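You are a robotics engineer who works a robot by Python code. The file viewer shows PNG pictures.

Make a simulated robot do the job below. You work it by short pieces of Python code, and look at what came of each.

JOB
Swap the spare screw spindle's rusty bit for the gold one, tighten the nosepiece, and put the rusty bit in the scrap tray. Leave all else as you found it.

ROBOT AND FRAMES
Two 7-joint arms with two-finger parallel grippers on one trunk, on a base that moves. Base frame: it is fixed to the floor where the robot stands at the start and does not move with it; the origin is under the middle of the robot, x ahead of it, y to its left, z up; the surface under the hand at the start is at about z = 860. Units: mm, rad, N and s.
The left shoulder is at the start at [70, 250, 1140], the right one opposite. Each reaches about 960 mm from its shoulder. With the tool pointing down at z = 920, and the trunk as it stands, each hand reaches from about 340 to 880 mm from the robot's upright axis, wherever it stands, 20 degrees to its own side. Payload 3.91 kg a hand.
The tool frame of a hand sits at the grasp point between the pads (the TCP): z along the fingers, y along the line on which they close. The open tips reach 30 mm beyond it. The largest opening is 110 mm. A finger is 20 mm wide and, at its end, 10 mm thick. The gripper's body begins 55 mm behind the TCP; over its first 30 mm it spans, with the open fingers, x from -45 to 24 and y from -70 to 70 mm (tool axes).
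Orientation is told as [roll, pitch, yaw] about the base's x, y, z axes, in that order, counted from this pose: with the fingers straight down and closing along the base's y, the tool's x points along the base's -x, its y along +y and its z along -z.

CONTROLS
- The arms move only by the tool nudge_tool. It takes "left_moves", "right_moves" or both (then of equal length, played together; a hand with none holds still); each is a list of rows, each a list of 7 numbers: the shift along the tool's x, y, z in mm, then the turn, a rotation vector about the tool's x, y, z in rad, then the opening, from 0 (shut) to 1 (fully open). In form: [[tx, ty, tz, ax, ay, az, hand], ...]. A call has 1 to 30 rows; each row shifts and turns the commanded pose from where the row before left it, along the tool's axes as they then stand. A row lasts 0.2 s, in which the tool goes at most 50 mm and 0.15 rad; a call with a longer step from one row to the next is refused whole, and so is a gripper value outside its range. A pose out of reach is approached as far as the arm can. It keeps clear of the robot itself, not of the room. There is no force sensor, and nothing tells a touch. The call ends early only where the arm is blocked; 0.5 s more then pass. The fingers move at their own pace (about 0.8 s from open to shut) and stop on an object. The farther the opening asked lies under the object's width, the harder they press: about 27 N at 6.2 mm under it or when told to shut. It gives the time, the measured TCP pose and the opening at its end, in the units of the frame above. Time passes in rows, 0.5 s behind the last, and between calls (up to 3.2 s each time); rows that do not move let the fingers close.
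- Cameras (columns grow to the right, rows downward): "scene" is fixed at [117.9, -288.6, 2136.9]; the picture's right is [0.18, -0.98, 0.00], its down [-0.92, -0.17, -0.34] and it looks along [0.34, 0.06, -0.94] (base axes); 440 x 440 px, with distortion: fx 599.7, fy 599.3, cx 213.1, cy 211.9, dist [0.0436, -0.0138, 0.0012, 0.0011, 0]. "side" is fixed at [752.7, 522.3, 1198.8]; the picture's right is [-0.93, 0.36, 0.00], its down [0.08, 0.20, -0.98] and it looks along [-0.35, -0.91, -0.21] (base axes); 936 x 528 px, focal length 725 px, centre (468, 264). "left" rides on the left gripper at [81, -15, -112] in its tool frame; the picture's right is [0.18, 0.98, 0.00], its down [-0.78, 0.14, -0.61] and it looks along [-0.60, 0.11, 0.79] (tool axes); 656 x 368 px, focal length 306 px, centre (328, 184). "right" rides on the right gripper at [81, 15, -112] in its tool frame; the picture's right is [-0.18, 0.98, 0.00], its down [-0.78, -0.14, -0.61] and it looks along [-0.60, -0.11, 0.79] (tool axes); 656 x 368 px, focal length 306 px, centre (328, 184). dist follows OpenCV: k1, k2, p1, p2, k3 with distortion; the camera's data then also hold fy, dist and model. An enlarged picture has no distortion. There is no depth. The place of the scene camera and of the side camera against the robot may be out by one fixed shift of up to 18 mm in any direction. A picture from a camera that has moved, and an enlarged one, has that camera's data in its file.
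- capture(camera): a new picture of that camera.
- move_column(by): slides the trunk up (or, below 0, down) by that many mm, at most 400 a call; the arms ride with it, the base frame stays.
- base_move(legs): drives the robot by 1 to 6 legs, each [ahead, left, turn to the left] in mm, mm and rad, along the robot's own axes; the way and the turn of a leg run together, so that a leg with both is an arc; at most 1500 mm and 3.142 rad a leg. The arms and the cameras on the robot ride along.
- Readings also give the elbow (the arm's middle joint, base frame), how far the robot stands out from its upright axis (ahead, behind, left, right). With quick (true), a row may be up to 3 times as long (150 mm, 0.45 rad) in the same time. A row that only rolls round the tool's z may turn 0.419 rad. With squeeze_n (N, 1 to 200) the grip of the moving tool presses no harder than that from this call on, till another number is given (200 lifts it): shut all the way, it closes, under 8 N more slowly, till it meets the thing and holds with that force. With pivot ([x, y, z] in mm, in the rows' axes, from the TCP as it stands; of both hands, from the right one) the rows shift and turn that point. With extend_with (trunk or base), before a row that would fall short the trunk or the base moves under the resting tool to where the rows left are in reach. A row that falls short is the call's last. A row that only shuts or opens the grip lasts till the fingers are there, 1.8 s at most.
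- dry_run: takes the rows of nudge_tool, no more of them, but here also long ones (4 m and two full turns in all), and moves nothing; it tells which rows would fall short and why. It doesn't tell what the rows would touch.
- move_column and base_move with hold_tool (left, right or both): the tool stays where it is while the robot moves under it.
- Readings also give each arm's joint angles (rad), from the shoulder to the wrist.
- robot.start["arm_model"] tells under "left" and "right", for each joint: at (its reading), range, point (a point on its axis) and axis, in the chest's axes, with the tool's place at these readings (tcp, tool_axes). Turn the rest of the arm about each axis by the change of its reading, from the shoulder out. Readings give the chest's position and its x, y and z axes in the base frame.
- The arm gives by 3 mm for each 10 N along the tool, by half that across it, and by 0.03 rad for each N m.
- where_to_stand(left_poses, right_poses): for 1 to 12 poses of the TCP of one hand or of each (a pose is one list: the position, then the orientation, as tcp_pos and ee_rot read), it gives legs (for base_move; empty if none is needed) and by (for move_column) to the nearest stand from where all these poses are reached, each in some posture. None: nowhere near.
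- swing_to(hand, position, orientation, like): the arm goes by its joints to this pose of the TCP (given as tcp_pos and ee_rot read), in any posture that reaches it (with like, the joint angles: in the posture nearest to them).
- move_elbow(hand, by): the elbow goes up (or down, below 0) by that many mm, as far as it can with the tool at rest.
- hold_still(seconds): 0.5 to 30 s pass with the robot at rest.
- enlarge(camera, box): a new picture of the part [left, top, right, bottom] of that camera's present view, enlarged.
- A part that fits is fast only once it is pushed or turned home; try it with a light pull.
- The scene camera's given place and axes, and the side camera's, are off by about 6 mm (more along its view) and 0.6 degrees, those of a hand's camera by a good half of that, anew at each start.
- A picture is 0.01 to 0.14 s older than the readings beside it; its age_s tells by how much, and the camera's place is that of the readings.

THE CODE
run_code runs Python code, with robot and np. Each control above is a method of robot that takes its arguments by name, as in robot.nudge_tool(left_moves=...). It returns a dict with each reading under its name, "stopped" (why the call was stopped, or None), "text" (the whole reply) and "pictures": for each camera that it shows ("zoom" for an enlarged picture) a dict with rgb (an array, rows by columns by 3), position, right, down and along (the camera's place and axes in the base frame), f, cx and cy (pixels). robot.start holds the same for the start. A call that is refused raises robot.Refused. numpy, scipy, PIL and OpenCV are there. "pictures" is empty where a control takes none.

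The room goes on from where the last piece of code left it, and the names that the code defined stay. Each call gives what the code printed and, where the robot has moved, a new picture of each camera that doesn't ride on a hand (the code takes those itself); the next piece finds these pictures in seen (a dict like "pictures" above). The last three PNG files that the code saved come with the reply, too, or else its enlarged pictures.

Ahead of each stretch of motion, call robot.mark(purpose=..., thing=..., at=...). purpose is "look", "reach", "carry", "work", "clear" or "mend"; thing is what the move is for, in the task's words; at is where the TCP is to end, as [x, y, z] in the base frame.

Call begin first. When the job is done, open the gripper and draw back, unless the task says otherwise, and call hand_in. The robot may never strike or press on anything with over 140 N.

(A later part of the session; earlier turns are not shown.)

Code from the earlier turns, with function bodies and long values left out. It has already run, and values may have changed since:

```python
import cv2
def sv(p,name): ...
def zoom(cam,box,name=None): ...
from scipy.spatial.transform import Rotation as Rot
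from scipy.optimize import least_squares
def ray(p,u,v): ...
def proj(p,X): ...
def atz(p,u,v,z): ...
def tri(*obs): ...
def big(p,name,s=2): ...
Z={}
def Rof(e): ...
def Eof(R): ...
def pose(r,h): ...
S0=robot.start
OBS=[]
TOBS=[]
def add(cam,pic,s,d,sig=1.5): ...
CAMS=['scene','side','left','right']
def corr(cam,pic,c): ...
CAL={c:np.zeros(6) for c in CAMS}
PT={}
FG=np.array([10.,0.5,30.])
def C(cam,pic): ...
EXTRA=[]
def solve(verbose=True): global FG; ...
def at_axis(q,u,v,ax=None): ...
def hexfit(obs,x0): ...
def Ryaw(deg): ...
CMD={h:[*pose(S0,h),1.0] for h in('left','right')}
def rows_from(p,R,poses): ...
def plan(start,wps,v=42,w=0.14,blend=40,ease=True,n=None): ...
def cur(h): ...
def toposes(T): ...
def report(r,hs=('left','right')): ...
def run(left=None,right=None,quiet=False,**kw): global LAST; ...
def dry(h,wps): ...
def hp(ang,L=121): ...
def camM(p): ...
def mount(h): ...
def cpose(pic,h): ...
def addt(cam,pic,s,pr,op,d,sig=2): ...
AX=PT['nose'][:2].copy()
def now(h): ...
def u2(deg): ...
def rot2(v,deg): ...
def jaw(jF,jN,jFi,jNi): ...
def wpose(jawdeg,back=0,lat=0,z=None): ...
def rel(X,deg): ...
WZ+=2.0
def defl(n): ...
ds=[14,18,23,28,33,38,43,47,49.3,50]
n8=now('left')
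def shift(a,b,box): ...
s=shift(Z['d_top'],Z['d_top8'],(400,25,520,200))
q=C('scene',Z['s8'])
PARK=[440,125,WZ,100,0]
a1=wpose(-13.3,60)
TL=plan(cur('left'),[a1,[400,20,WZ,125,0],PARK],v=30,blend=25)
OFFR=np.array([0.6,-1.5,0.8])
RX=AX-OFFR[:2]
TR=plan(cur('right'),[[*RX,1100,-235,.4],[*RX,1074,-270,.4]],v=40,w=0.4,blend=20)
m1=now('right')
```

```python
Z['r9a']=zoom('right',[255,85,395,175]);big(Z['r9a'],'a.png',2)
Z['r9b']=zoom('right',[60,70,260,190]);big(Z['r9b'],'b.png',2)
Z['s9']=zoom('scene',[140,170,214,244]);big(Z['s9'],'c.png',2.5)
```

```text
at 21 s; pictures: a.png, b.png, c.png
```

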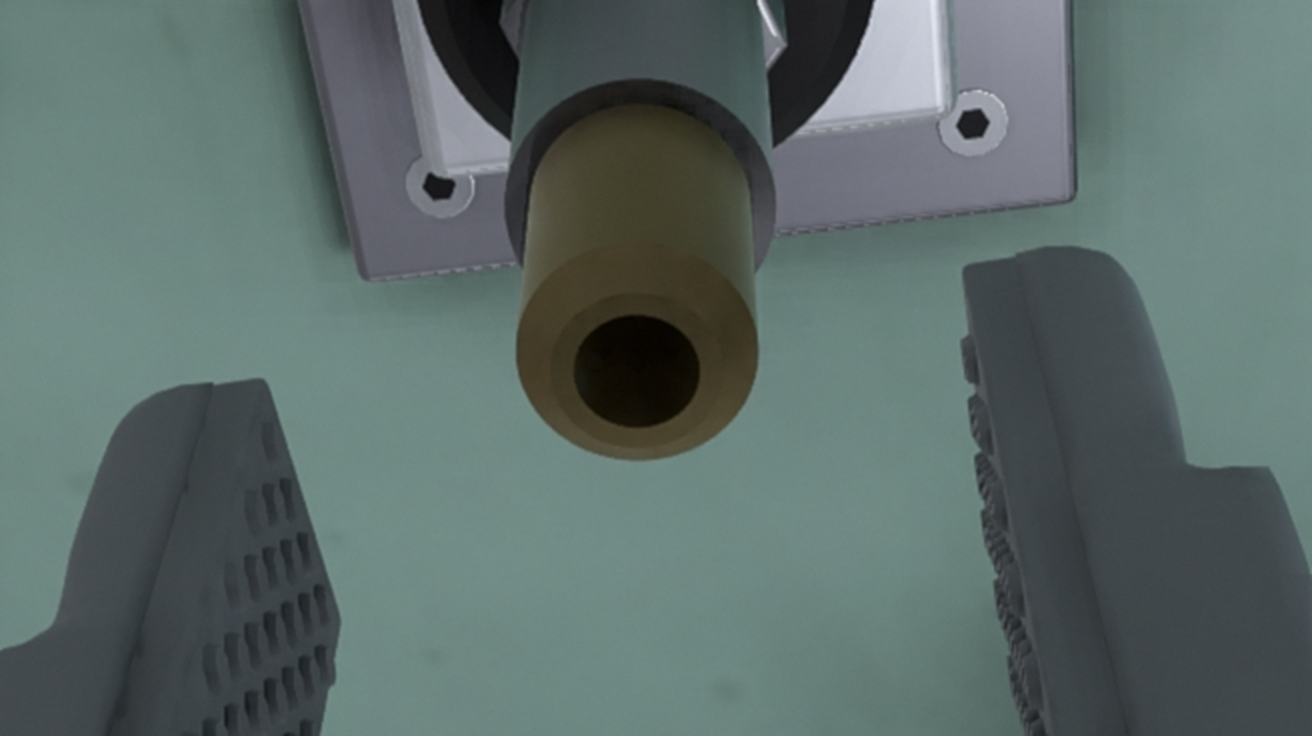

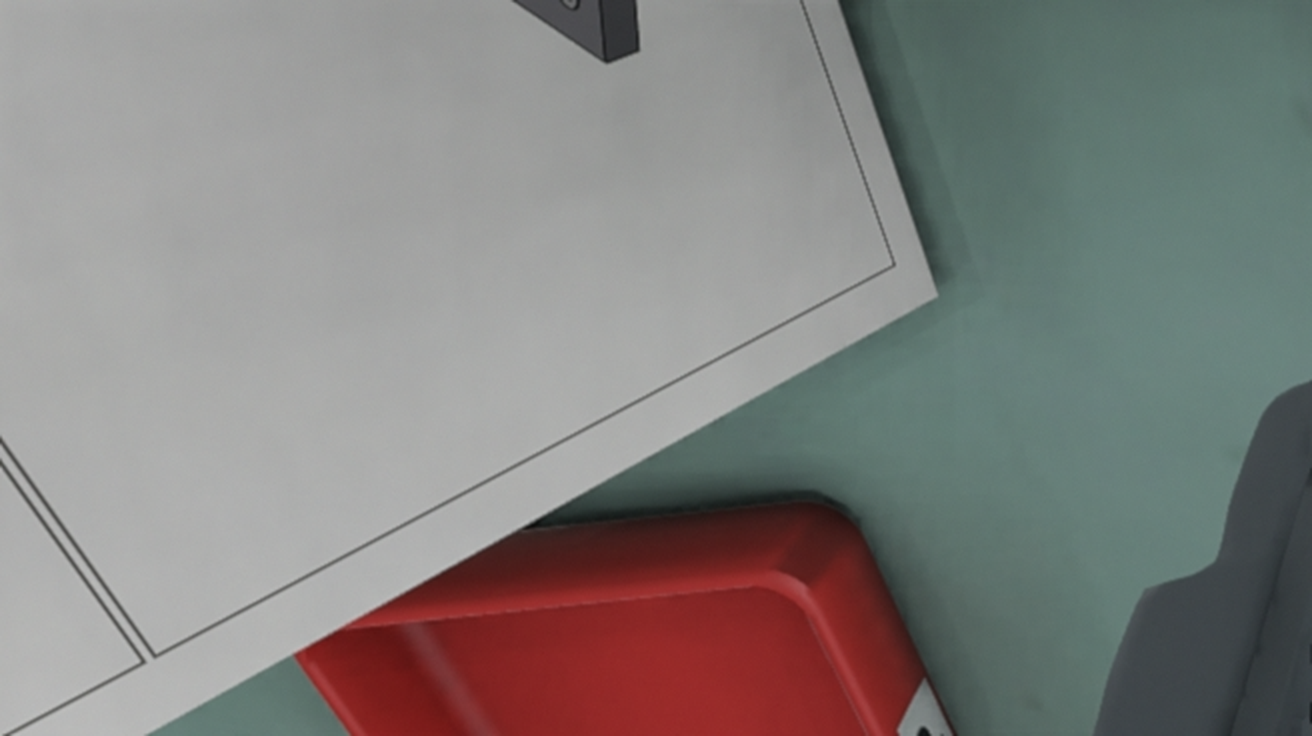

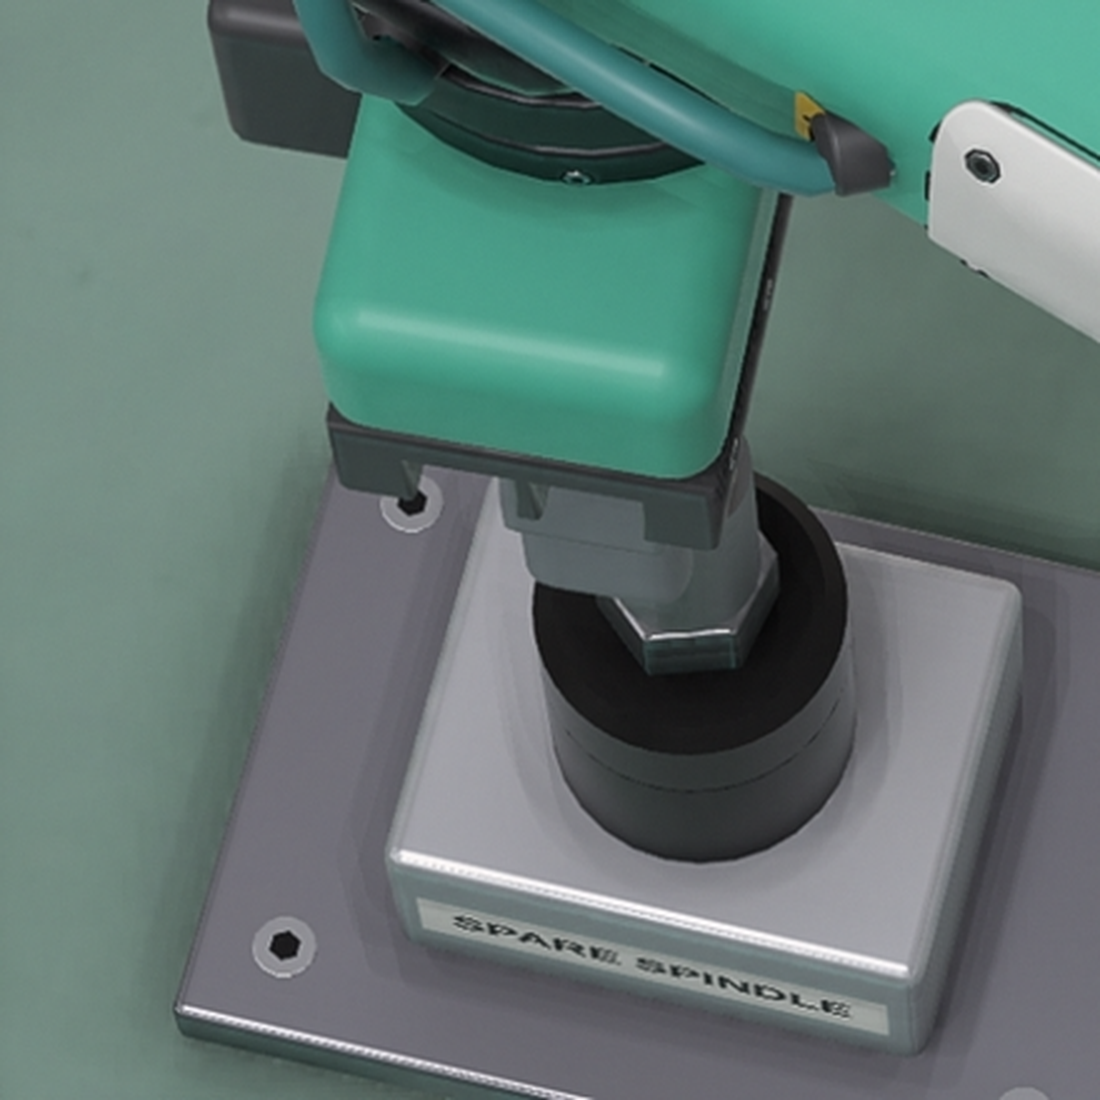

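```python
SH={}
def skey(p): return tuple(np.round(p,1))
def applysh(q,p,d):
    Rd=Rot.from_rotvec(d[3:]).as_matrix();q=dict(q)
    q['position']=p+d[:3]+Rd@(q['position']-p)
    for k in('right','down','along'): q[k]=Rd@q[k]
    return q
def C(cam,pic):
    q=corr(cam,pic,CAL[cam])
    if cam in('left','right'):
        p,R=cpose(pic,cam)
        if skey(p) in SH: q=applysh(q,p,SH[skey(p)])
    return q
def truepose(pr):
    d=SH.get(skey(pr[0]),np.zeros(6));return pr[0]+d[:3],Rot.from_rotvec(d[3:]).as_matrix()@pr[1]
def solve(verbose=True):
    global FG,AX
    names=sorted({o[2] for o in OBS})
    for n in names:
        if n not in PT:
            ob=[(C(o[0],o[1]),o[3],o[4]) for o in OBS if o[2]==n]
            PT[n]=tri(*ob)[0] if len(ob)>1 else atz(*ob[0],870)
    pp={id(o[1]):cpose(o[1],o[0])[0] for o in OBS+TOBS if o[0] in('left','right')}
    keys=sorted({skey(p) for p in pp.values()}|{skey(o[2][0]) for o in TOBS})
    n0=30+3*len(names)
    x0=np.concatenate([CAL[c] for c in CAMS]+[FG,np.zeros(3)]+[PT[n] for n in names]+[SH.get(k,np.zeros(6)) for k in keys])
    def res(x,lab=False):
        cal={c:x[6*i:6*i+6] for i,c in enumerate(CAMS)};fg=x[24:27];sh=x[27:30]
        P={n:x[30+3*i:33+3*i] for i,n in enumerate(names)}
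        D={k:x[n0+6*i:n0+6*i+6] for i,k in enumerate(keys)}
        cache={};out=[];L=[]
        def cp(cam,pic):
            if id(pic) not in cache:
                q=corr(cam,pic,cal[cam])
                if id(pic) in pp: q=applysh(q,pp[id(pic)],D[skey(pp[id(pic)])])
                cache[id(pic)]=q
            return cache[id(pic)]
        for cam,pic,n,u,v,s in OBS:
            q=cp(cam,pic);d=np.linalg.norm(P[n]-q['position'])
            s2=np.hypot(s,0.08*q['f']/d)
            e=(proj(q,P[n])-[u,v]);out+=list(e/s2);L.append((cam,n,e*d/q['f']))
        for cam,pic,(p,R,op),(sx,sy),u,v,s in TOBS:
            dd=D[skey(p)]
            X=p+dd[:3]+Rot.from_rotvec(dd[3:]).as_matrix()@R@np.array([sx*fg[0],sy*(op/2+fg[1]),fg[2]])
            q=cp(cam,pic);d=np.linalg.norm(X-q['position'])
            s2=np.hypot(s,0.2*q['f']/d)
            e=(proj(q,X)-[u,v]);out+=list(e/s2);L.append((cam,(sx,sy),e*d/q['f']))
        for c in CAMS:
            if c in('scene','side'):
                pic=S0['pictures'][c];M=np.array([pic['right'],pic['down'],pic['along']])
                out+=list((cal[c][:3]-M@sh)/[4,4,7])+list(cal[c][3:]/0.007)
            else: out+=list(cal[c][:3]/[2,2,3.5])+list(cal[c][3:]/0.004)
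        for k in keys: out+=list(D[k][:3]/1.0)+list(D[k][3:]/0.002)
        out+=list(sh/9)+list((fg-[10,0.5,30])/[1,0.7,0.5])
        for f in EXTRA: out+=list(f(P))
        return L if lab else np.array(out)
    s=least_squares(res,x0,x_scale='jac',loss='soft_l1',f_scale=2,max_nfev=25)
    x=s.x
    for i,c in enumerate(CAMS): CAL[c]=x[6*i:6*i+6]
    FG=x[24:27]
    for i,n in enumerate(names): PT[n]=x[30+3*i:33+3*i]
    for i,k in enumerate(keys): SH[k]=x[n0+6*i:n0+6*i+6];print('shot',np.array(k),SH[k][:3],np.degrees(SH[k][3:]))
    print('cost',s.cost,len(s.fun),'FG',FG,'shift',x[27:30])
    for c in CAMS: print(c,CAL[c][:3],np.degrees(CAL[c][3:]))
    for n in (names if verbose else ['nose','gtip','h1','FL']): print(n,PT[n])
    for l in res(x,True):
        if np.linalg.norm(l[2])>0.5: print('res',l)
    AX=PT['nose'][:2].copy()
TOBS[:]=[o for o in TOBS if not(o[1] is Z['r_f2'] and o[3]==(-1,1))]
add('right',Z['r9a'],2,dict(FL=(439,187),NL=(973,123),nose2=(636.5,370.5)),1.5)
add('side',Z['d9'],1.5,dict(nose2=(705,437)),1.5)
add('right',Z['r9b'],2,dict(cBL=(894,265)),2)
EXTRA.append(lambda P:list((P['nose2']-P['nose']-[0,0,0.2])/0.05))
addt('right',Z['r9a'],2,m1,44,{(1,-1):(264,378),(-1,-1):(341,622),(1,1):(962,267)},3)
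addt('side',Z['d9'],1.5,m1,44,{(-1,-1):(530,392),(-1,1):(931,364),(1,1):(872,331)},3)
solve(False)
p,R=truepose(m1);print(p,np.degrees(Eof(R)),'nose in tool',R.T@(PT['nose2']-p),'true-cmd',p-CMD['right'][0])
```

```text
shot [ 431.7 -416.3 1132.9] [-0.35 -0.52  0.06] [-0.06  0.02  0.06]
shot [ 431.8 -416.6 1132.8] [-0.24  0.11 -0.39] [ 0.01  0.   -0.  ]
shot [472.2 105.1 932.9] [-0.23  0.05  0.37] [-0.    0.01 -0.01]
shot [ 536.9 -150.1 1075.5] [ 0.71  0.89 -0.2 ] [ 0.06  0.03 -0.02]
shot [ 576.    50.3 1126.7] [ 0.15 -0.54  0.28] [-0.05 -0.04  0.  ]
cost 13.586989548046402 265 FG [ 9.69  0.87 30.11] shift [ -0.48   4.37 -11.02]
scene [-5.27  2.55 16.75] [ 0.2  -0.04 -0.01]
side [ 3.28 11.85  1.26] [ 0.18  0.26 -0.33]
left [-1.19  0.52 -2.45] [-0.17 -0.25  0.02]
right [ 2.27  0.83 -3.63] [-0.2   0.15 -0.17]
nose [ 537.31 -150.53 1036.17]
gtip [ 586.98 -331.88  949.75]
h1 [ 587.01 -331.9   893.44]
FL [576.62 -96.57 872.18]
res ('left', (-1, 1), array([-0.16, -0.59]))
[ 537.61 -149.19 1075.35] [ 0.17 -0.05 89.78] nose in tool [ 1.37  0.18 38.98] true-cmd [ 0.86 -0.48  1.35]
at 21 s; pictures: none, as the robot has not moved
```

```python
RX=np.array([536.45,-150.05]);ZG=1007.0
def roll(h,y1,g=None,step=23.5):
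    c=cur(h) if isinstance(h,str) else list(h)
    d=y1-c[3]
    for N in range(2,60):
        k=np.arange(N)+0.5;sp=np.minimum(1,np.minimum(k+0.3,N-k)/1.6);sp=sp/sp.sum()*abs(d)
        if sp.max()<=step: break
    return [[c[0],c[1],c[2],c[3]+np.sign(d)*s,c[4] if g is None else g] for s in np.cumsum(sp)]
_rows_from=rows_from
def rows_from(p,R,poses):
    return [[0.0 if abs(v)<1e-7 else v for v in row] for row in _rows_from(p,R,poses)]
robot.mark(purpose='reach',thing='nosepiece',at=[*AX,1008])
T=list(plan(cur('right'),[[*RX,ZG,-275,.33]],v=25));T.append([*RX,ZG,-275,0])
r=run(right=T);m2=now('right')
Z['d10']=zoom('side',[345,255,495,355]);big(Z['d10'],'a.png',1.5)
if 18<r['right_opening']<23:
    robot.mark(purpose='work',thing='unscrew the nosepiece',at=[*AX,1010])
    T=[[*RX,ZG+1.5,-272,0]];T+=roll(T[0],48)
    r=run(right=T);m3=now('right')
    Z['d11']=zoom('side',[345,255,495,355]);big(Z['d11'],'b.png',1.5)
    Z['r11']=zoom('right',[230,70,430,220]);big(Z['r11'],'c.png',2)
```

```text
right tcp [ 537.8 -150.4 1008.8] rot [ 0.11 -0.06 84.57] open 20.1 | err [ 1.35 -0.35  1.8 ] [ 0.07  0.11 -0.43] 
   j [ 1.81  0.69 -1.71  1.92 -1.4   1.52  2.88] elbow [380.3, -491.6, 1214.1]
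t 23.3 stopped None
right true [ 536.61 -151.24 1010.4 ] [-0.08 -0.12 84.62] minus cmd [ 0.16 -1.19  3.4 ]
right tcp [ 536.4 -150.2 1009.7] rot [ 0.    0.   47.96] open 20.0 | err [-0.05 -0.15  1.2 ] [ 0.    0.   -0.04] 
   j [ 1.62  0.69 -1.48  1.92 -1.49  1.68 -2.75] elbow [392.1, -492.0, 1162.1]
t 26.9 stopped None
right true [ 536.45 -150.25 1010.57] [-0.   -0.05 47.84] minus cmd [-0.   -0.2   2.07]
at 27 s; pictures: scene, side, a.png, b.png, c.png
```

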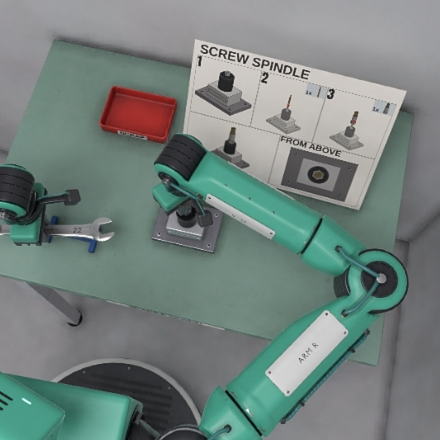

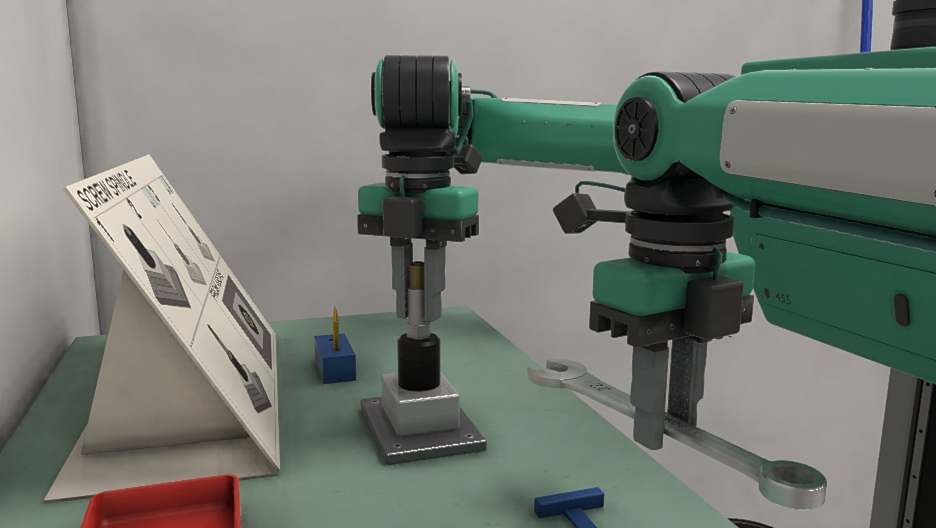

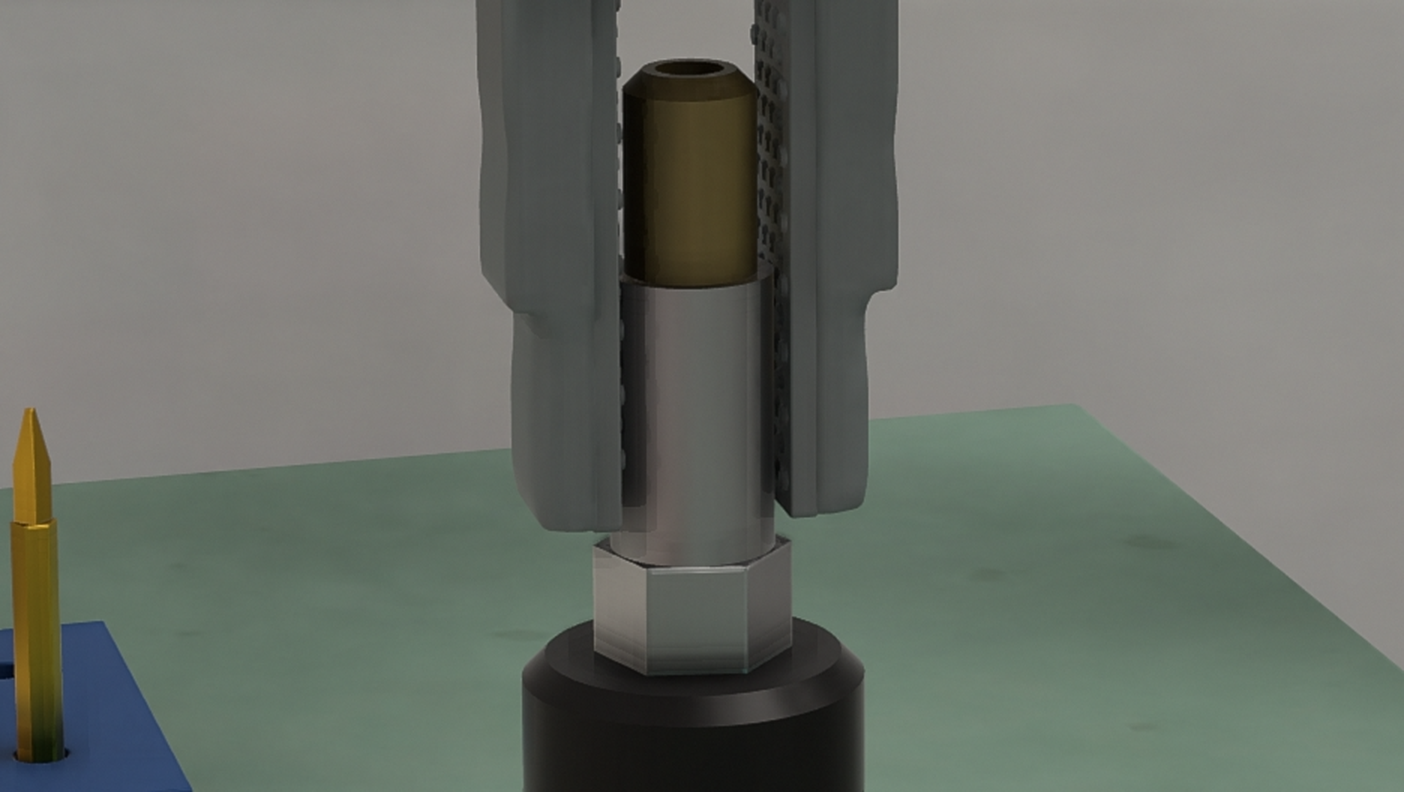

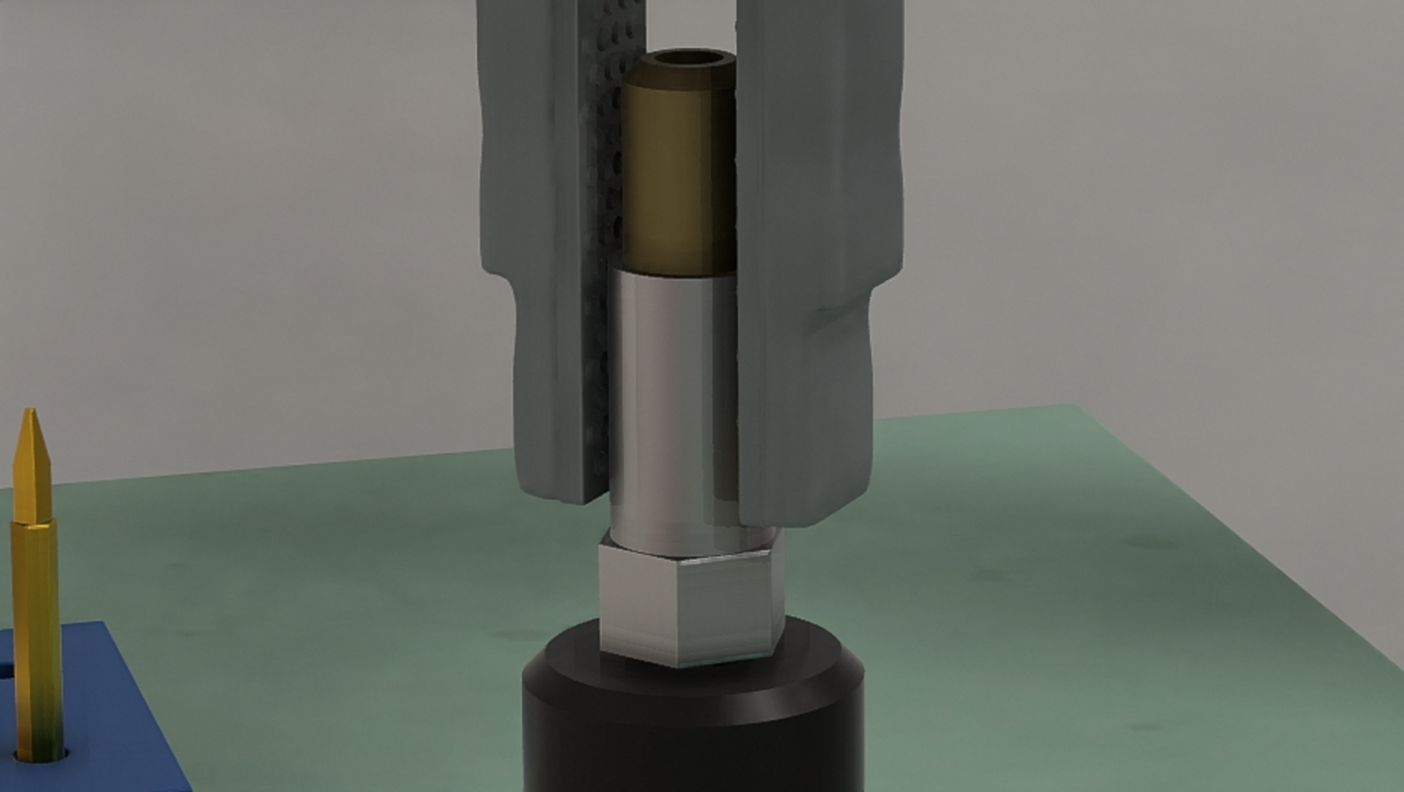

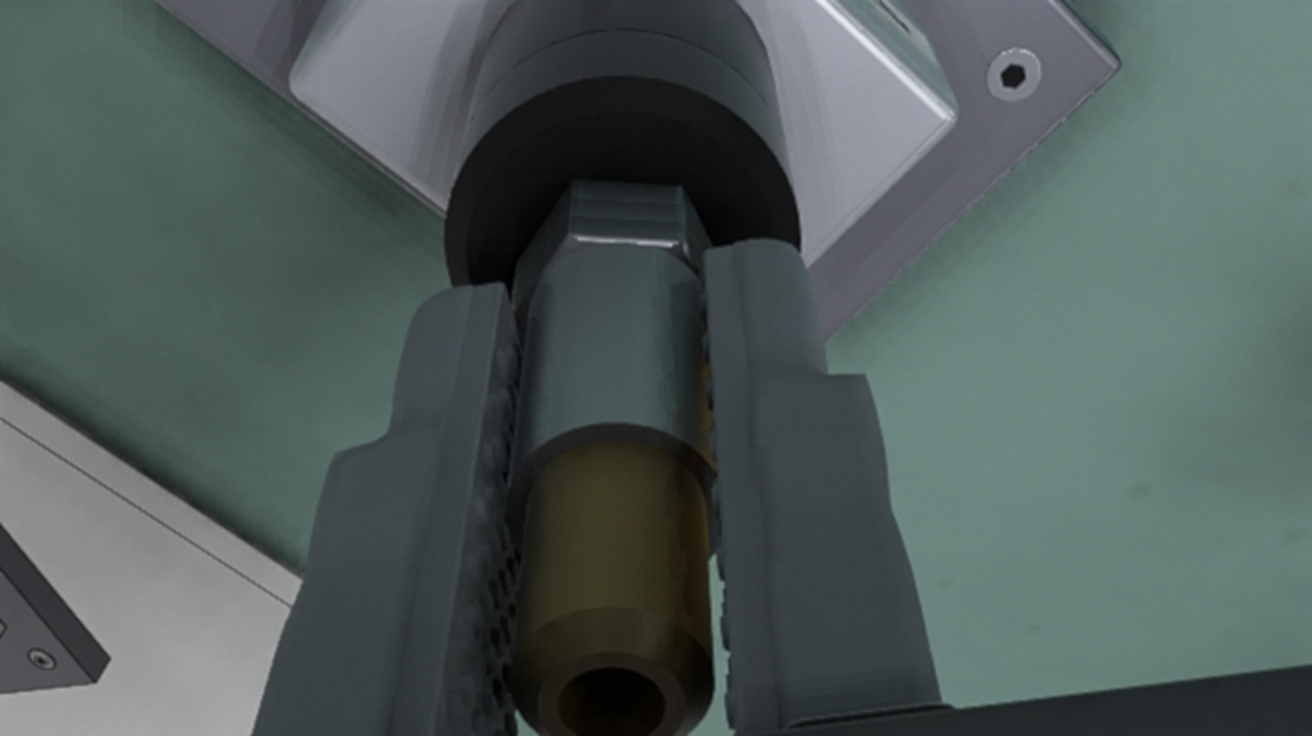

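```python
def nose_rise(name):
    Z[name]=zoom('side',[345,255,495,355])
    # lowest edge of the hex and top of the brass, column at the axis
    g=cv2.cvtColor(Z[name]['rgb'],cv2.COLOR_RGB2GRAY).astype(float)
    col=g[380:470,445:475].mean(1);d=col[:-2]-col[2:];i=np.argmax(d)
    w=np.clip(d[max(i-2,0):i+3],0,None);y=380+1+(np.arange(max(i-2,0),i+3)[:len(w)]*w).sum()/w.sum()
    return y
y0=nose_rise('t0')
r=run(right=[[*RX,ZG+4,48,0]])
y1=nose_rise('t1');print(y0,y1,(y0-y1)/5.1)
big(Z['t1'],'a.png',1.5)
if (y0-y1)/5.1<0.8:
    zg=ZG+1.4
    T=[[*RX,ZG+4,48,.33],[*RX,zg,44,.33]];T+=roll(T[-1],-275);T.append([*RX,zg,-275,0])
    r=run(right=T)
    T=[[*RX,zg+2,-272,0]];T+=roll(T[0],48);T.append([*RX,zg+4,50,0])
    r=run(right=T);m4=now('right')
    y2=nose_rise('t2');print(y2,(y0-y2)/5.1);big(Z['t2'],'b.png',1.5)
```

```text
right tcp [ 536.4 -150.2 1009.7] rot [ 0.11  0.   47.96] open 20.0 | err [-0.05 -0.15 -1.3 ] [ 0.08  0.09 -0.04] 
   j [ 1.62  0.69 -1.48  1.92 -1.49  1.68 -2.75] elbow [390.0, -490.1, 1158.9]
t 27.2 stopped None
443.9598198822307 443.9676616915423 -0.001537609668935593
right tcp [ 536.3 -151.1 1011.5] rot [-0.17 -0.29 84.57] open 20.5 | err [-0.15 -1.05  3.1 ] [ 0.27 -0.2  -0.43] 
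   j [ 1.81  0.69 -1.7   1.92 -1.39  1.53  2.87] elbow [380.5, -491.4, 1211.0]
t 31.8 stopped None
right tcp [ 535.9 -151.2 1012.3] rot [ 0.   -0.11 49.96] open 20.0 | err [-0.55 -1.15 -0.1 ] [ 0.09 -0.07 -0.04] 
   j [ 1.63  0.7  -1.47  1.92 -1.48  1.68 -2.78] elbow [387.0, -492.0, 1159.6]
t 35.5 stopped None
right true [ 535.71 -151.36 1013.21] [ 0.08 -0.23 49.8 ] minus cmd [-0.74 -1.31  0.81]
435.82834645669294 1.5944065540270125
at 36 s; pictures: scene, side, a.png, b.png
```

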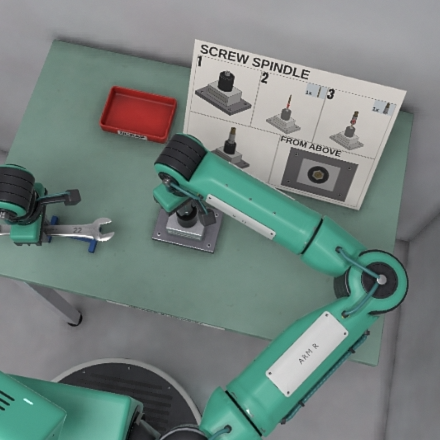

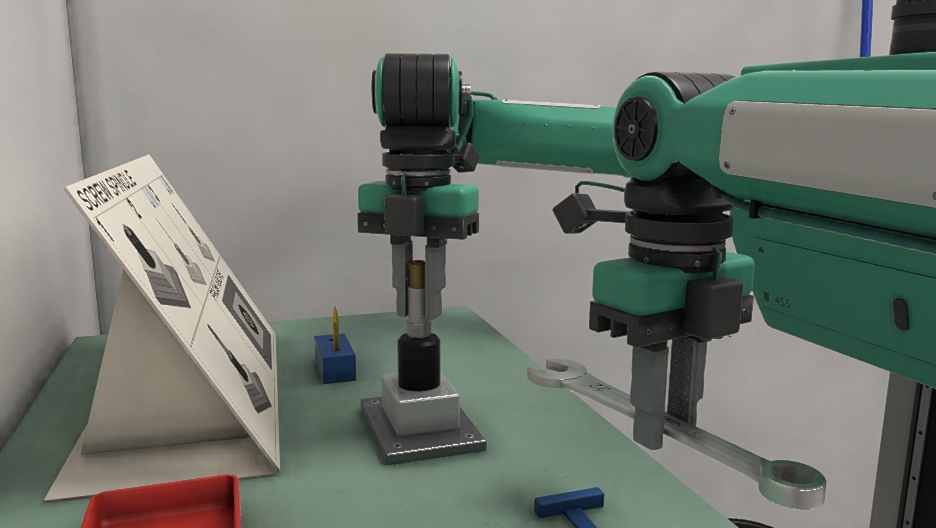

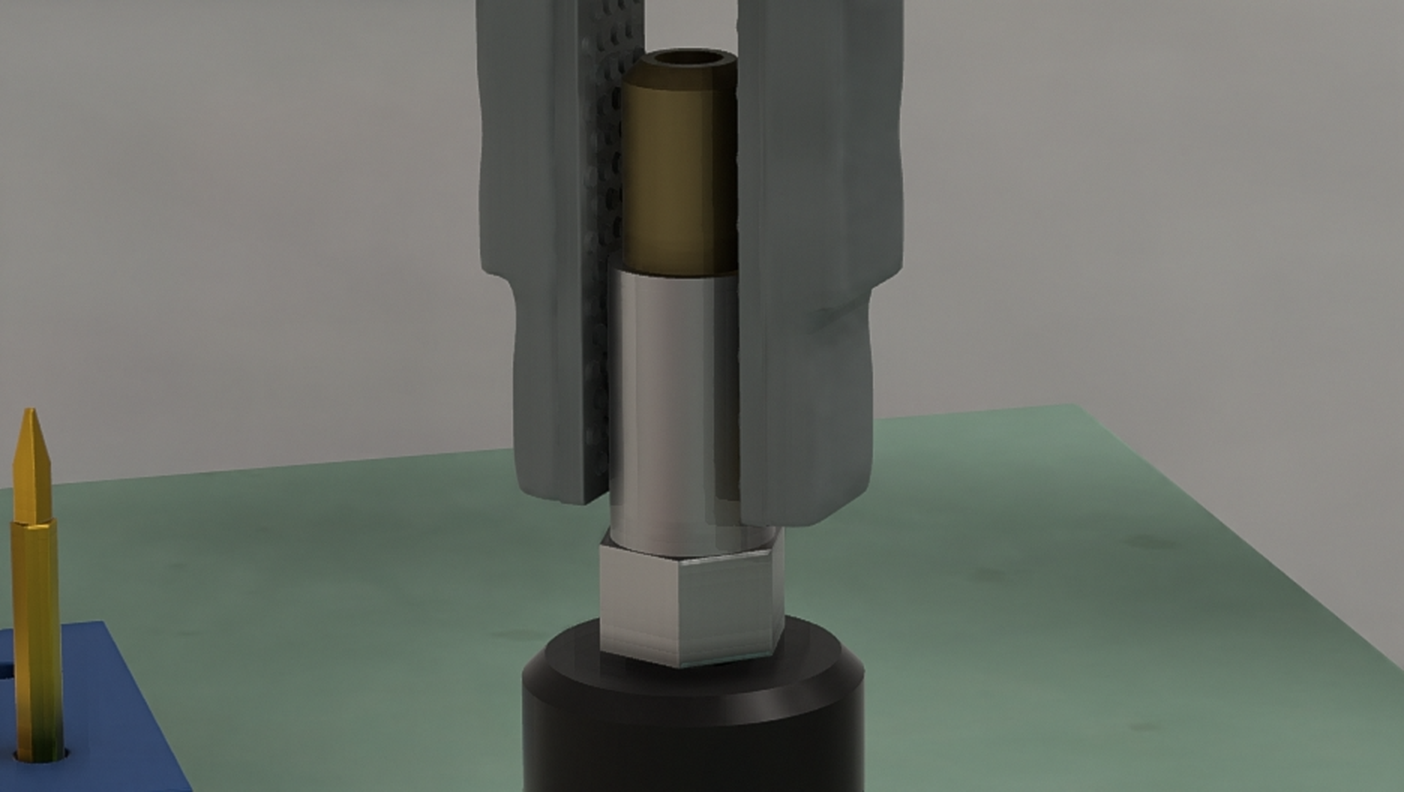

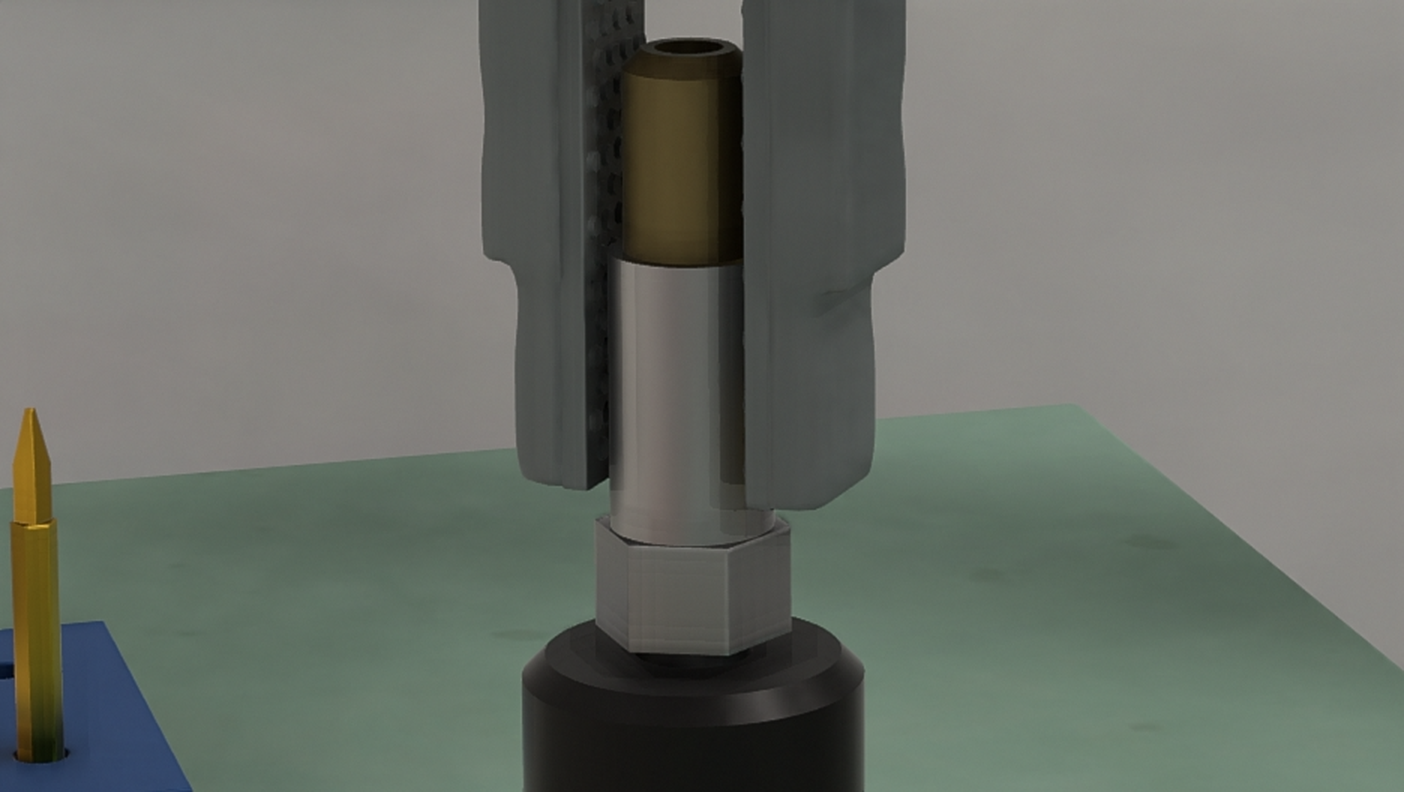

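```python
def unscrew_stroke(zg):
    c=cur('right')
    T=[[*RX,c[2],c[3],.33],[*RX,zg,c[3]-4,.33]];T+=roll(T[-1],-275);T.append([*RX,zg,-275,0])
    r=run(right=T,quiet=True)
    if r['stopped']: return r
    T=[[*RX,zg+2.5,-272,0]];T+=roll(T[0],48);T.append([*RX,zg+5,50,0])
    return run(right=T)
r=unscrew_stroke(ZG+2.2);m5=now('right')
y3=nose_rise('t3');print(y3,(y0-y3)/5.1);big(Z['t3'],'b.png',1.5)
```

```text
right tcp [ 536.1 -151.6 1012.4] rot [ 0.17  0.   49.96] open 20.4 | err [-0.35 -1.55 -1.8 ] [ 0.11  0.13 -0.04] 
   j [ 1.63  0.69 -1.47  1.92 -1.48  1.69 -2.78] elbow [391.6, -492.8, 1157.1]
t 43.8 stopped None
right true [ 536.58 -151.32 1013.06] [ 0.   -0.11 49.91] minus cmd [ 0.13 -1.27 -1.14]
429.8589253883371 2.7648812733124664
at 44 s; pictures: scene, side, b.png
```

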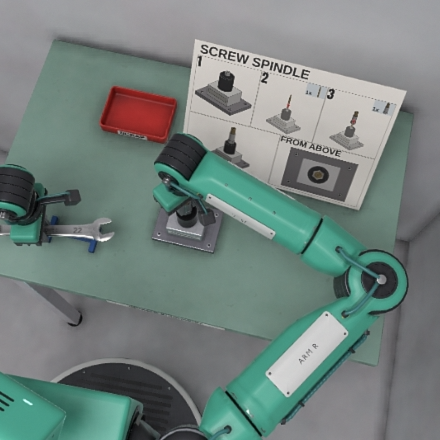

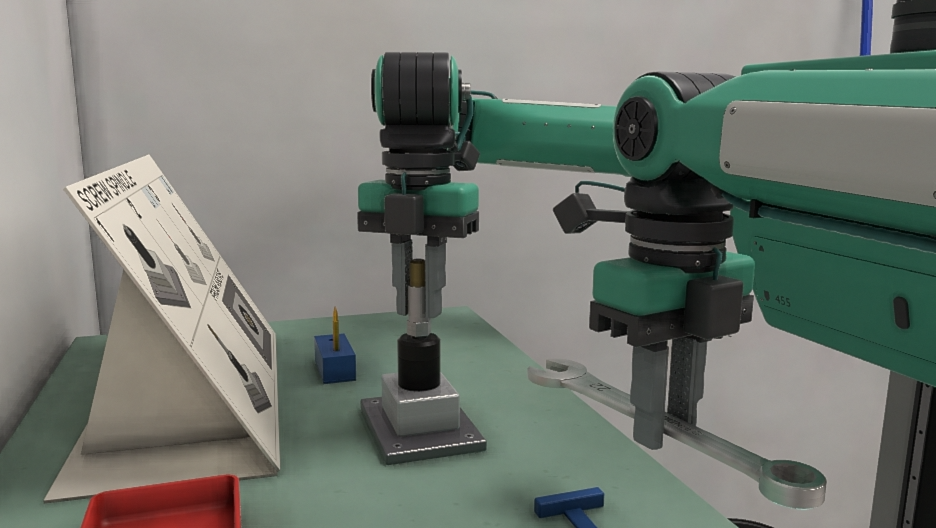

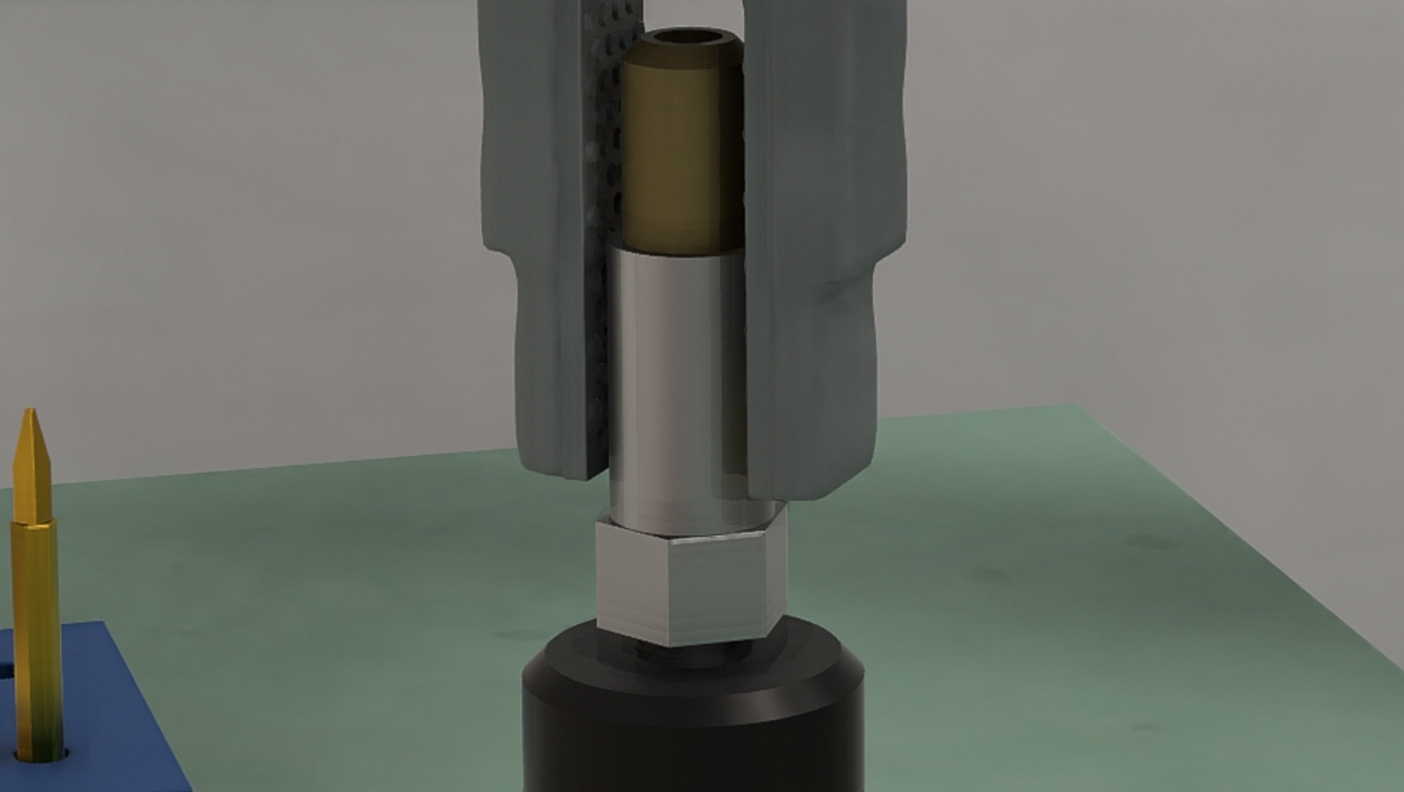

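```python
r=unscrew_stroke(ZG+3.5);m6=now('right')
y4=nose_rise('t4');print(y4,(y0-y4)/5.1);big(Z['t4'],'b.png',1.5)
```

```text
right tcp [ 538.  -150.1 1017.3] rot [ 0.   -0.17 49.9 ] open 20.9 | err [ 1.55 -0.05  1.8 ] [ 0.13 -0.11 -0.1 ] 
   j [ 1.64  0.69 -1.47  1.92 -1.47  1.69 -2.78] elbow [386.5, -492.2, 1163.1]
t 52.1 stopped None
right true [ 536.52 -150.04 1016.94] [-0.05 -0.37 49.87] minus cmd [0.07 0.01 1.44]
411.9072096128171 6.284825543022276
at 52 s; pictures: scene, side, b.png
```

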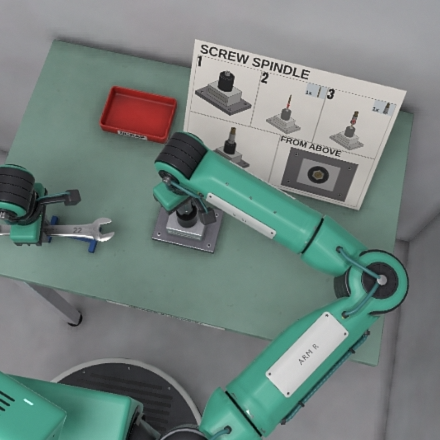

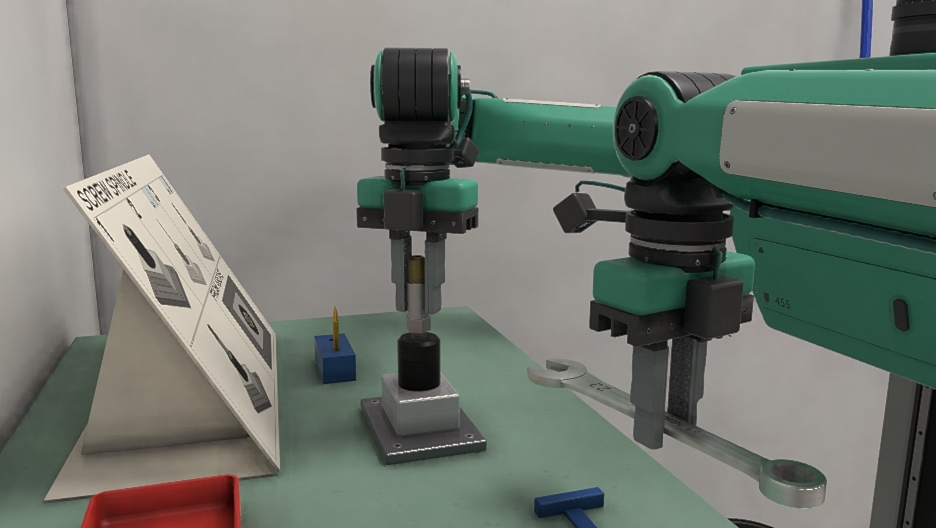

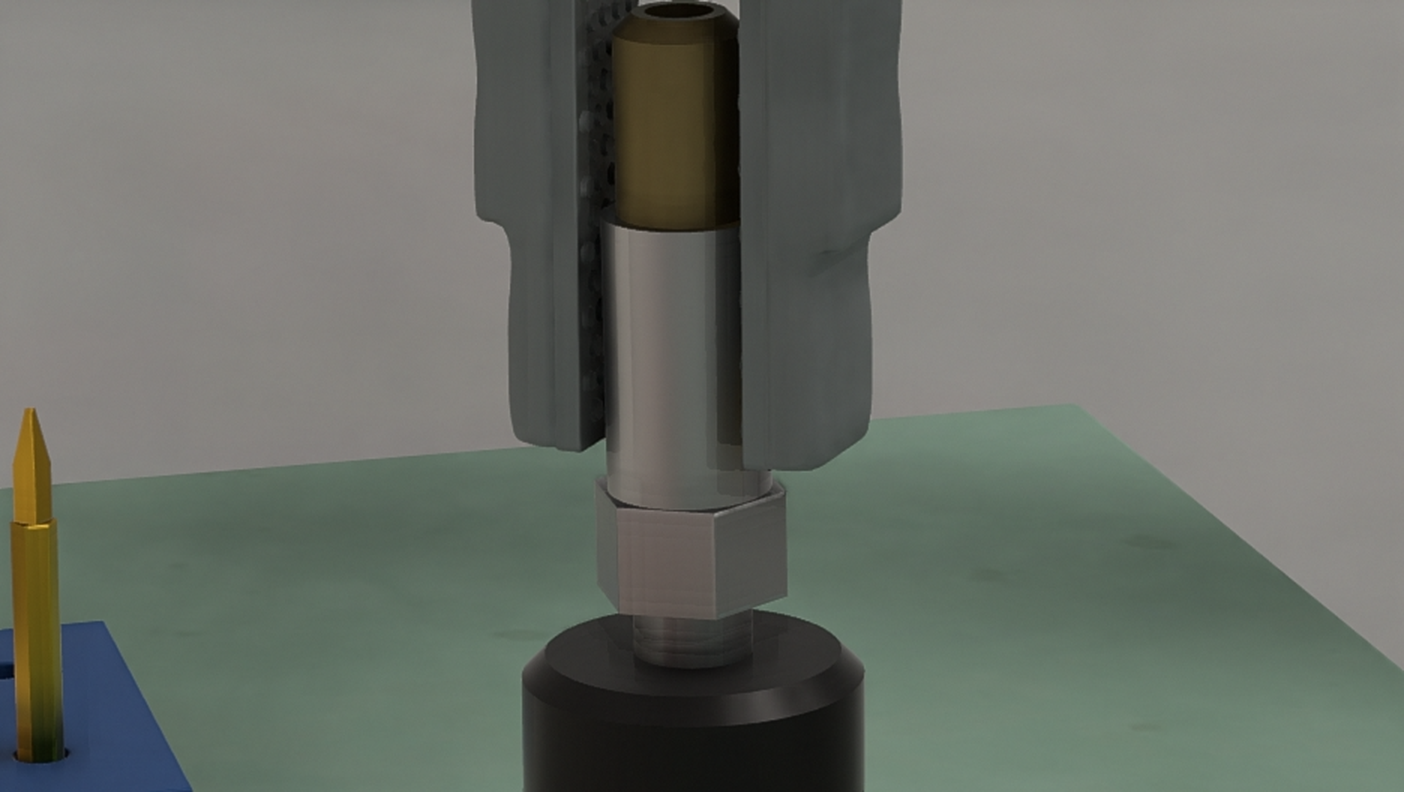

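```python
NS=np.array([435.,-270.]);NYAW=5
dry('right',[[*RX,1105,50,0],[*NS,1090,NYAW,0],[*NS,907,NYAW,0]])
robot.mark(purpose='carry',thing='nosepiece off the spindle, to stand on the table',at=[*NS,908])
T=list(plan(cur('right'),[[*RX,1030,50,0]],n=3,ease=False))
T+=list(plan(T[-1],[[*RX,1125,50,0],[*NS,1075,NYAW,0],[*NS,913,NYAW,0]],v=36,blend=30))
print(np.round(T,1))
r=run(right=T);m7=now('right')
Z['d12']=zoom('side',[345,255,495,355]);big(Z['d12'],'a.png',1.5)
Z['s12']=zoom('scene',[150,175,224,249]);big(Z['s12'],'b.png',2.5)
Z['d12b']=zoom('side',[405,315,561,403]);big(Z['d12b'],'c.png',1.5)
```

```text
every row is in reach
[[ 536.4 -150.  1020.3   50.     0. ]
 [ 536.4 -150.  1025.2   50.     0. ]
 [ 536.4 -150.  1030.    50.     0. ]
 [ 536.4 -150.  1044.2   50.     0. ]
 [ 536.4 -150.  1076.1   50.     0. ]
 [ 535.1 -151.7 1111.3   49.4    0. ]
 [ 518.5 -171.3 1116.2   42.     0. ]
 [ 500.7 -192.3 1107.4   34.1    0. ]
 [ 482.9 -213.4 1098.6   26.2    0. ]
 [ 465.1 -234.4 1089.8   18.3    0. ]
 [ 447.3 -255.5 1081.1   10.4    0. ]
 [ 435.4 -269.6 1054.8    5.2    0. ]
 [ 435.  -270.  1019.4    5.     0. ]
 [ 435.  -270.   983.9    5.     0. ]
 [ 435.  -270.   948.5    5.     0. ]
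 [ 435.  -270.   921.9    5.     0. ]
 [ 435.  -270.   913.     5.     0. ]]
right tcp [ 433.7 -269.9  914.4] rot [0.11 0.23 4.47] open 20.9 | err [-1.3  0.1  1.4] [ 0.1   0.24 -0.53] 
   j [ 1.49  1.11 -1.59  2.27 -1.66  1.52 -2.06] elbow [265.5, -600.5, 1128.8]
t 56.2 stopped None
right true [ 432.81 -269.9   914.97] [0.03 0.02 4.6 ] minus cmd [-2.19  0.1   1.97]
at 56 s; pictures: scene, side, a.png, b.png, c.png
```

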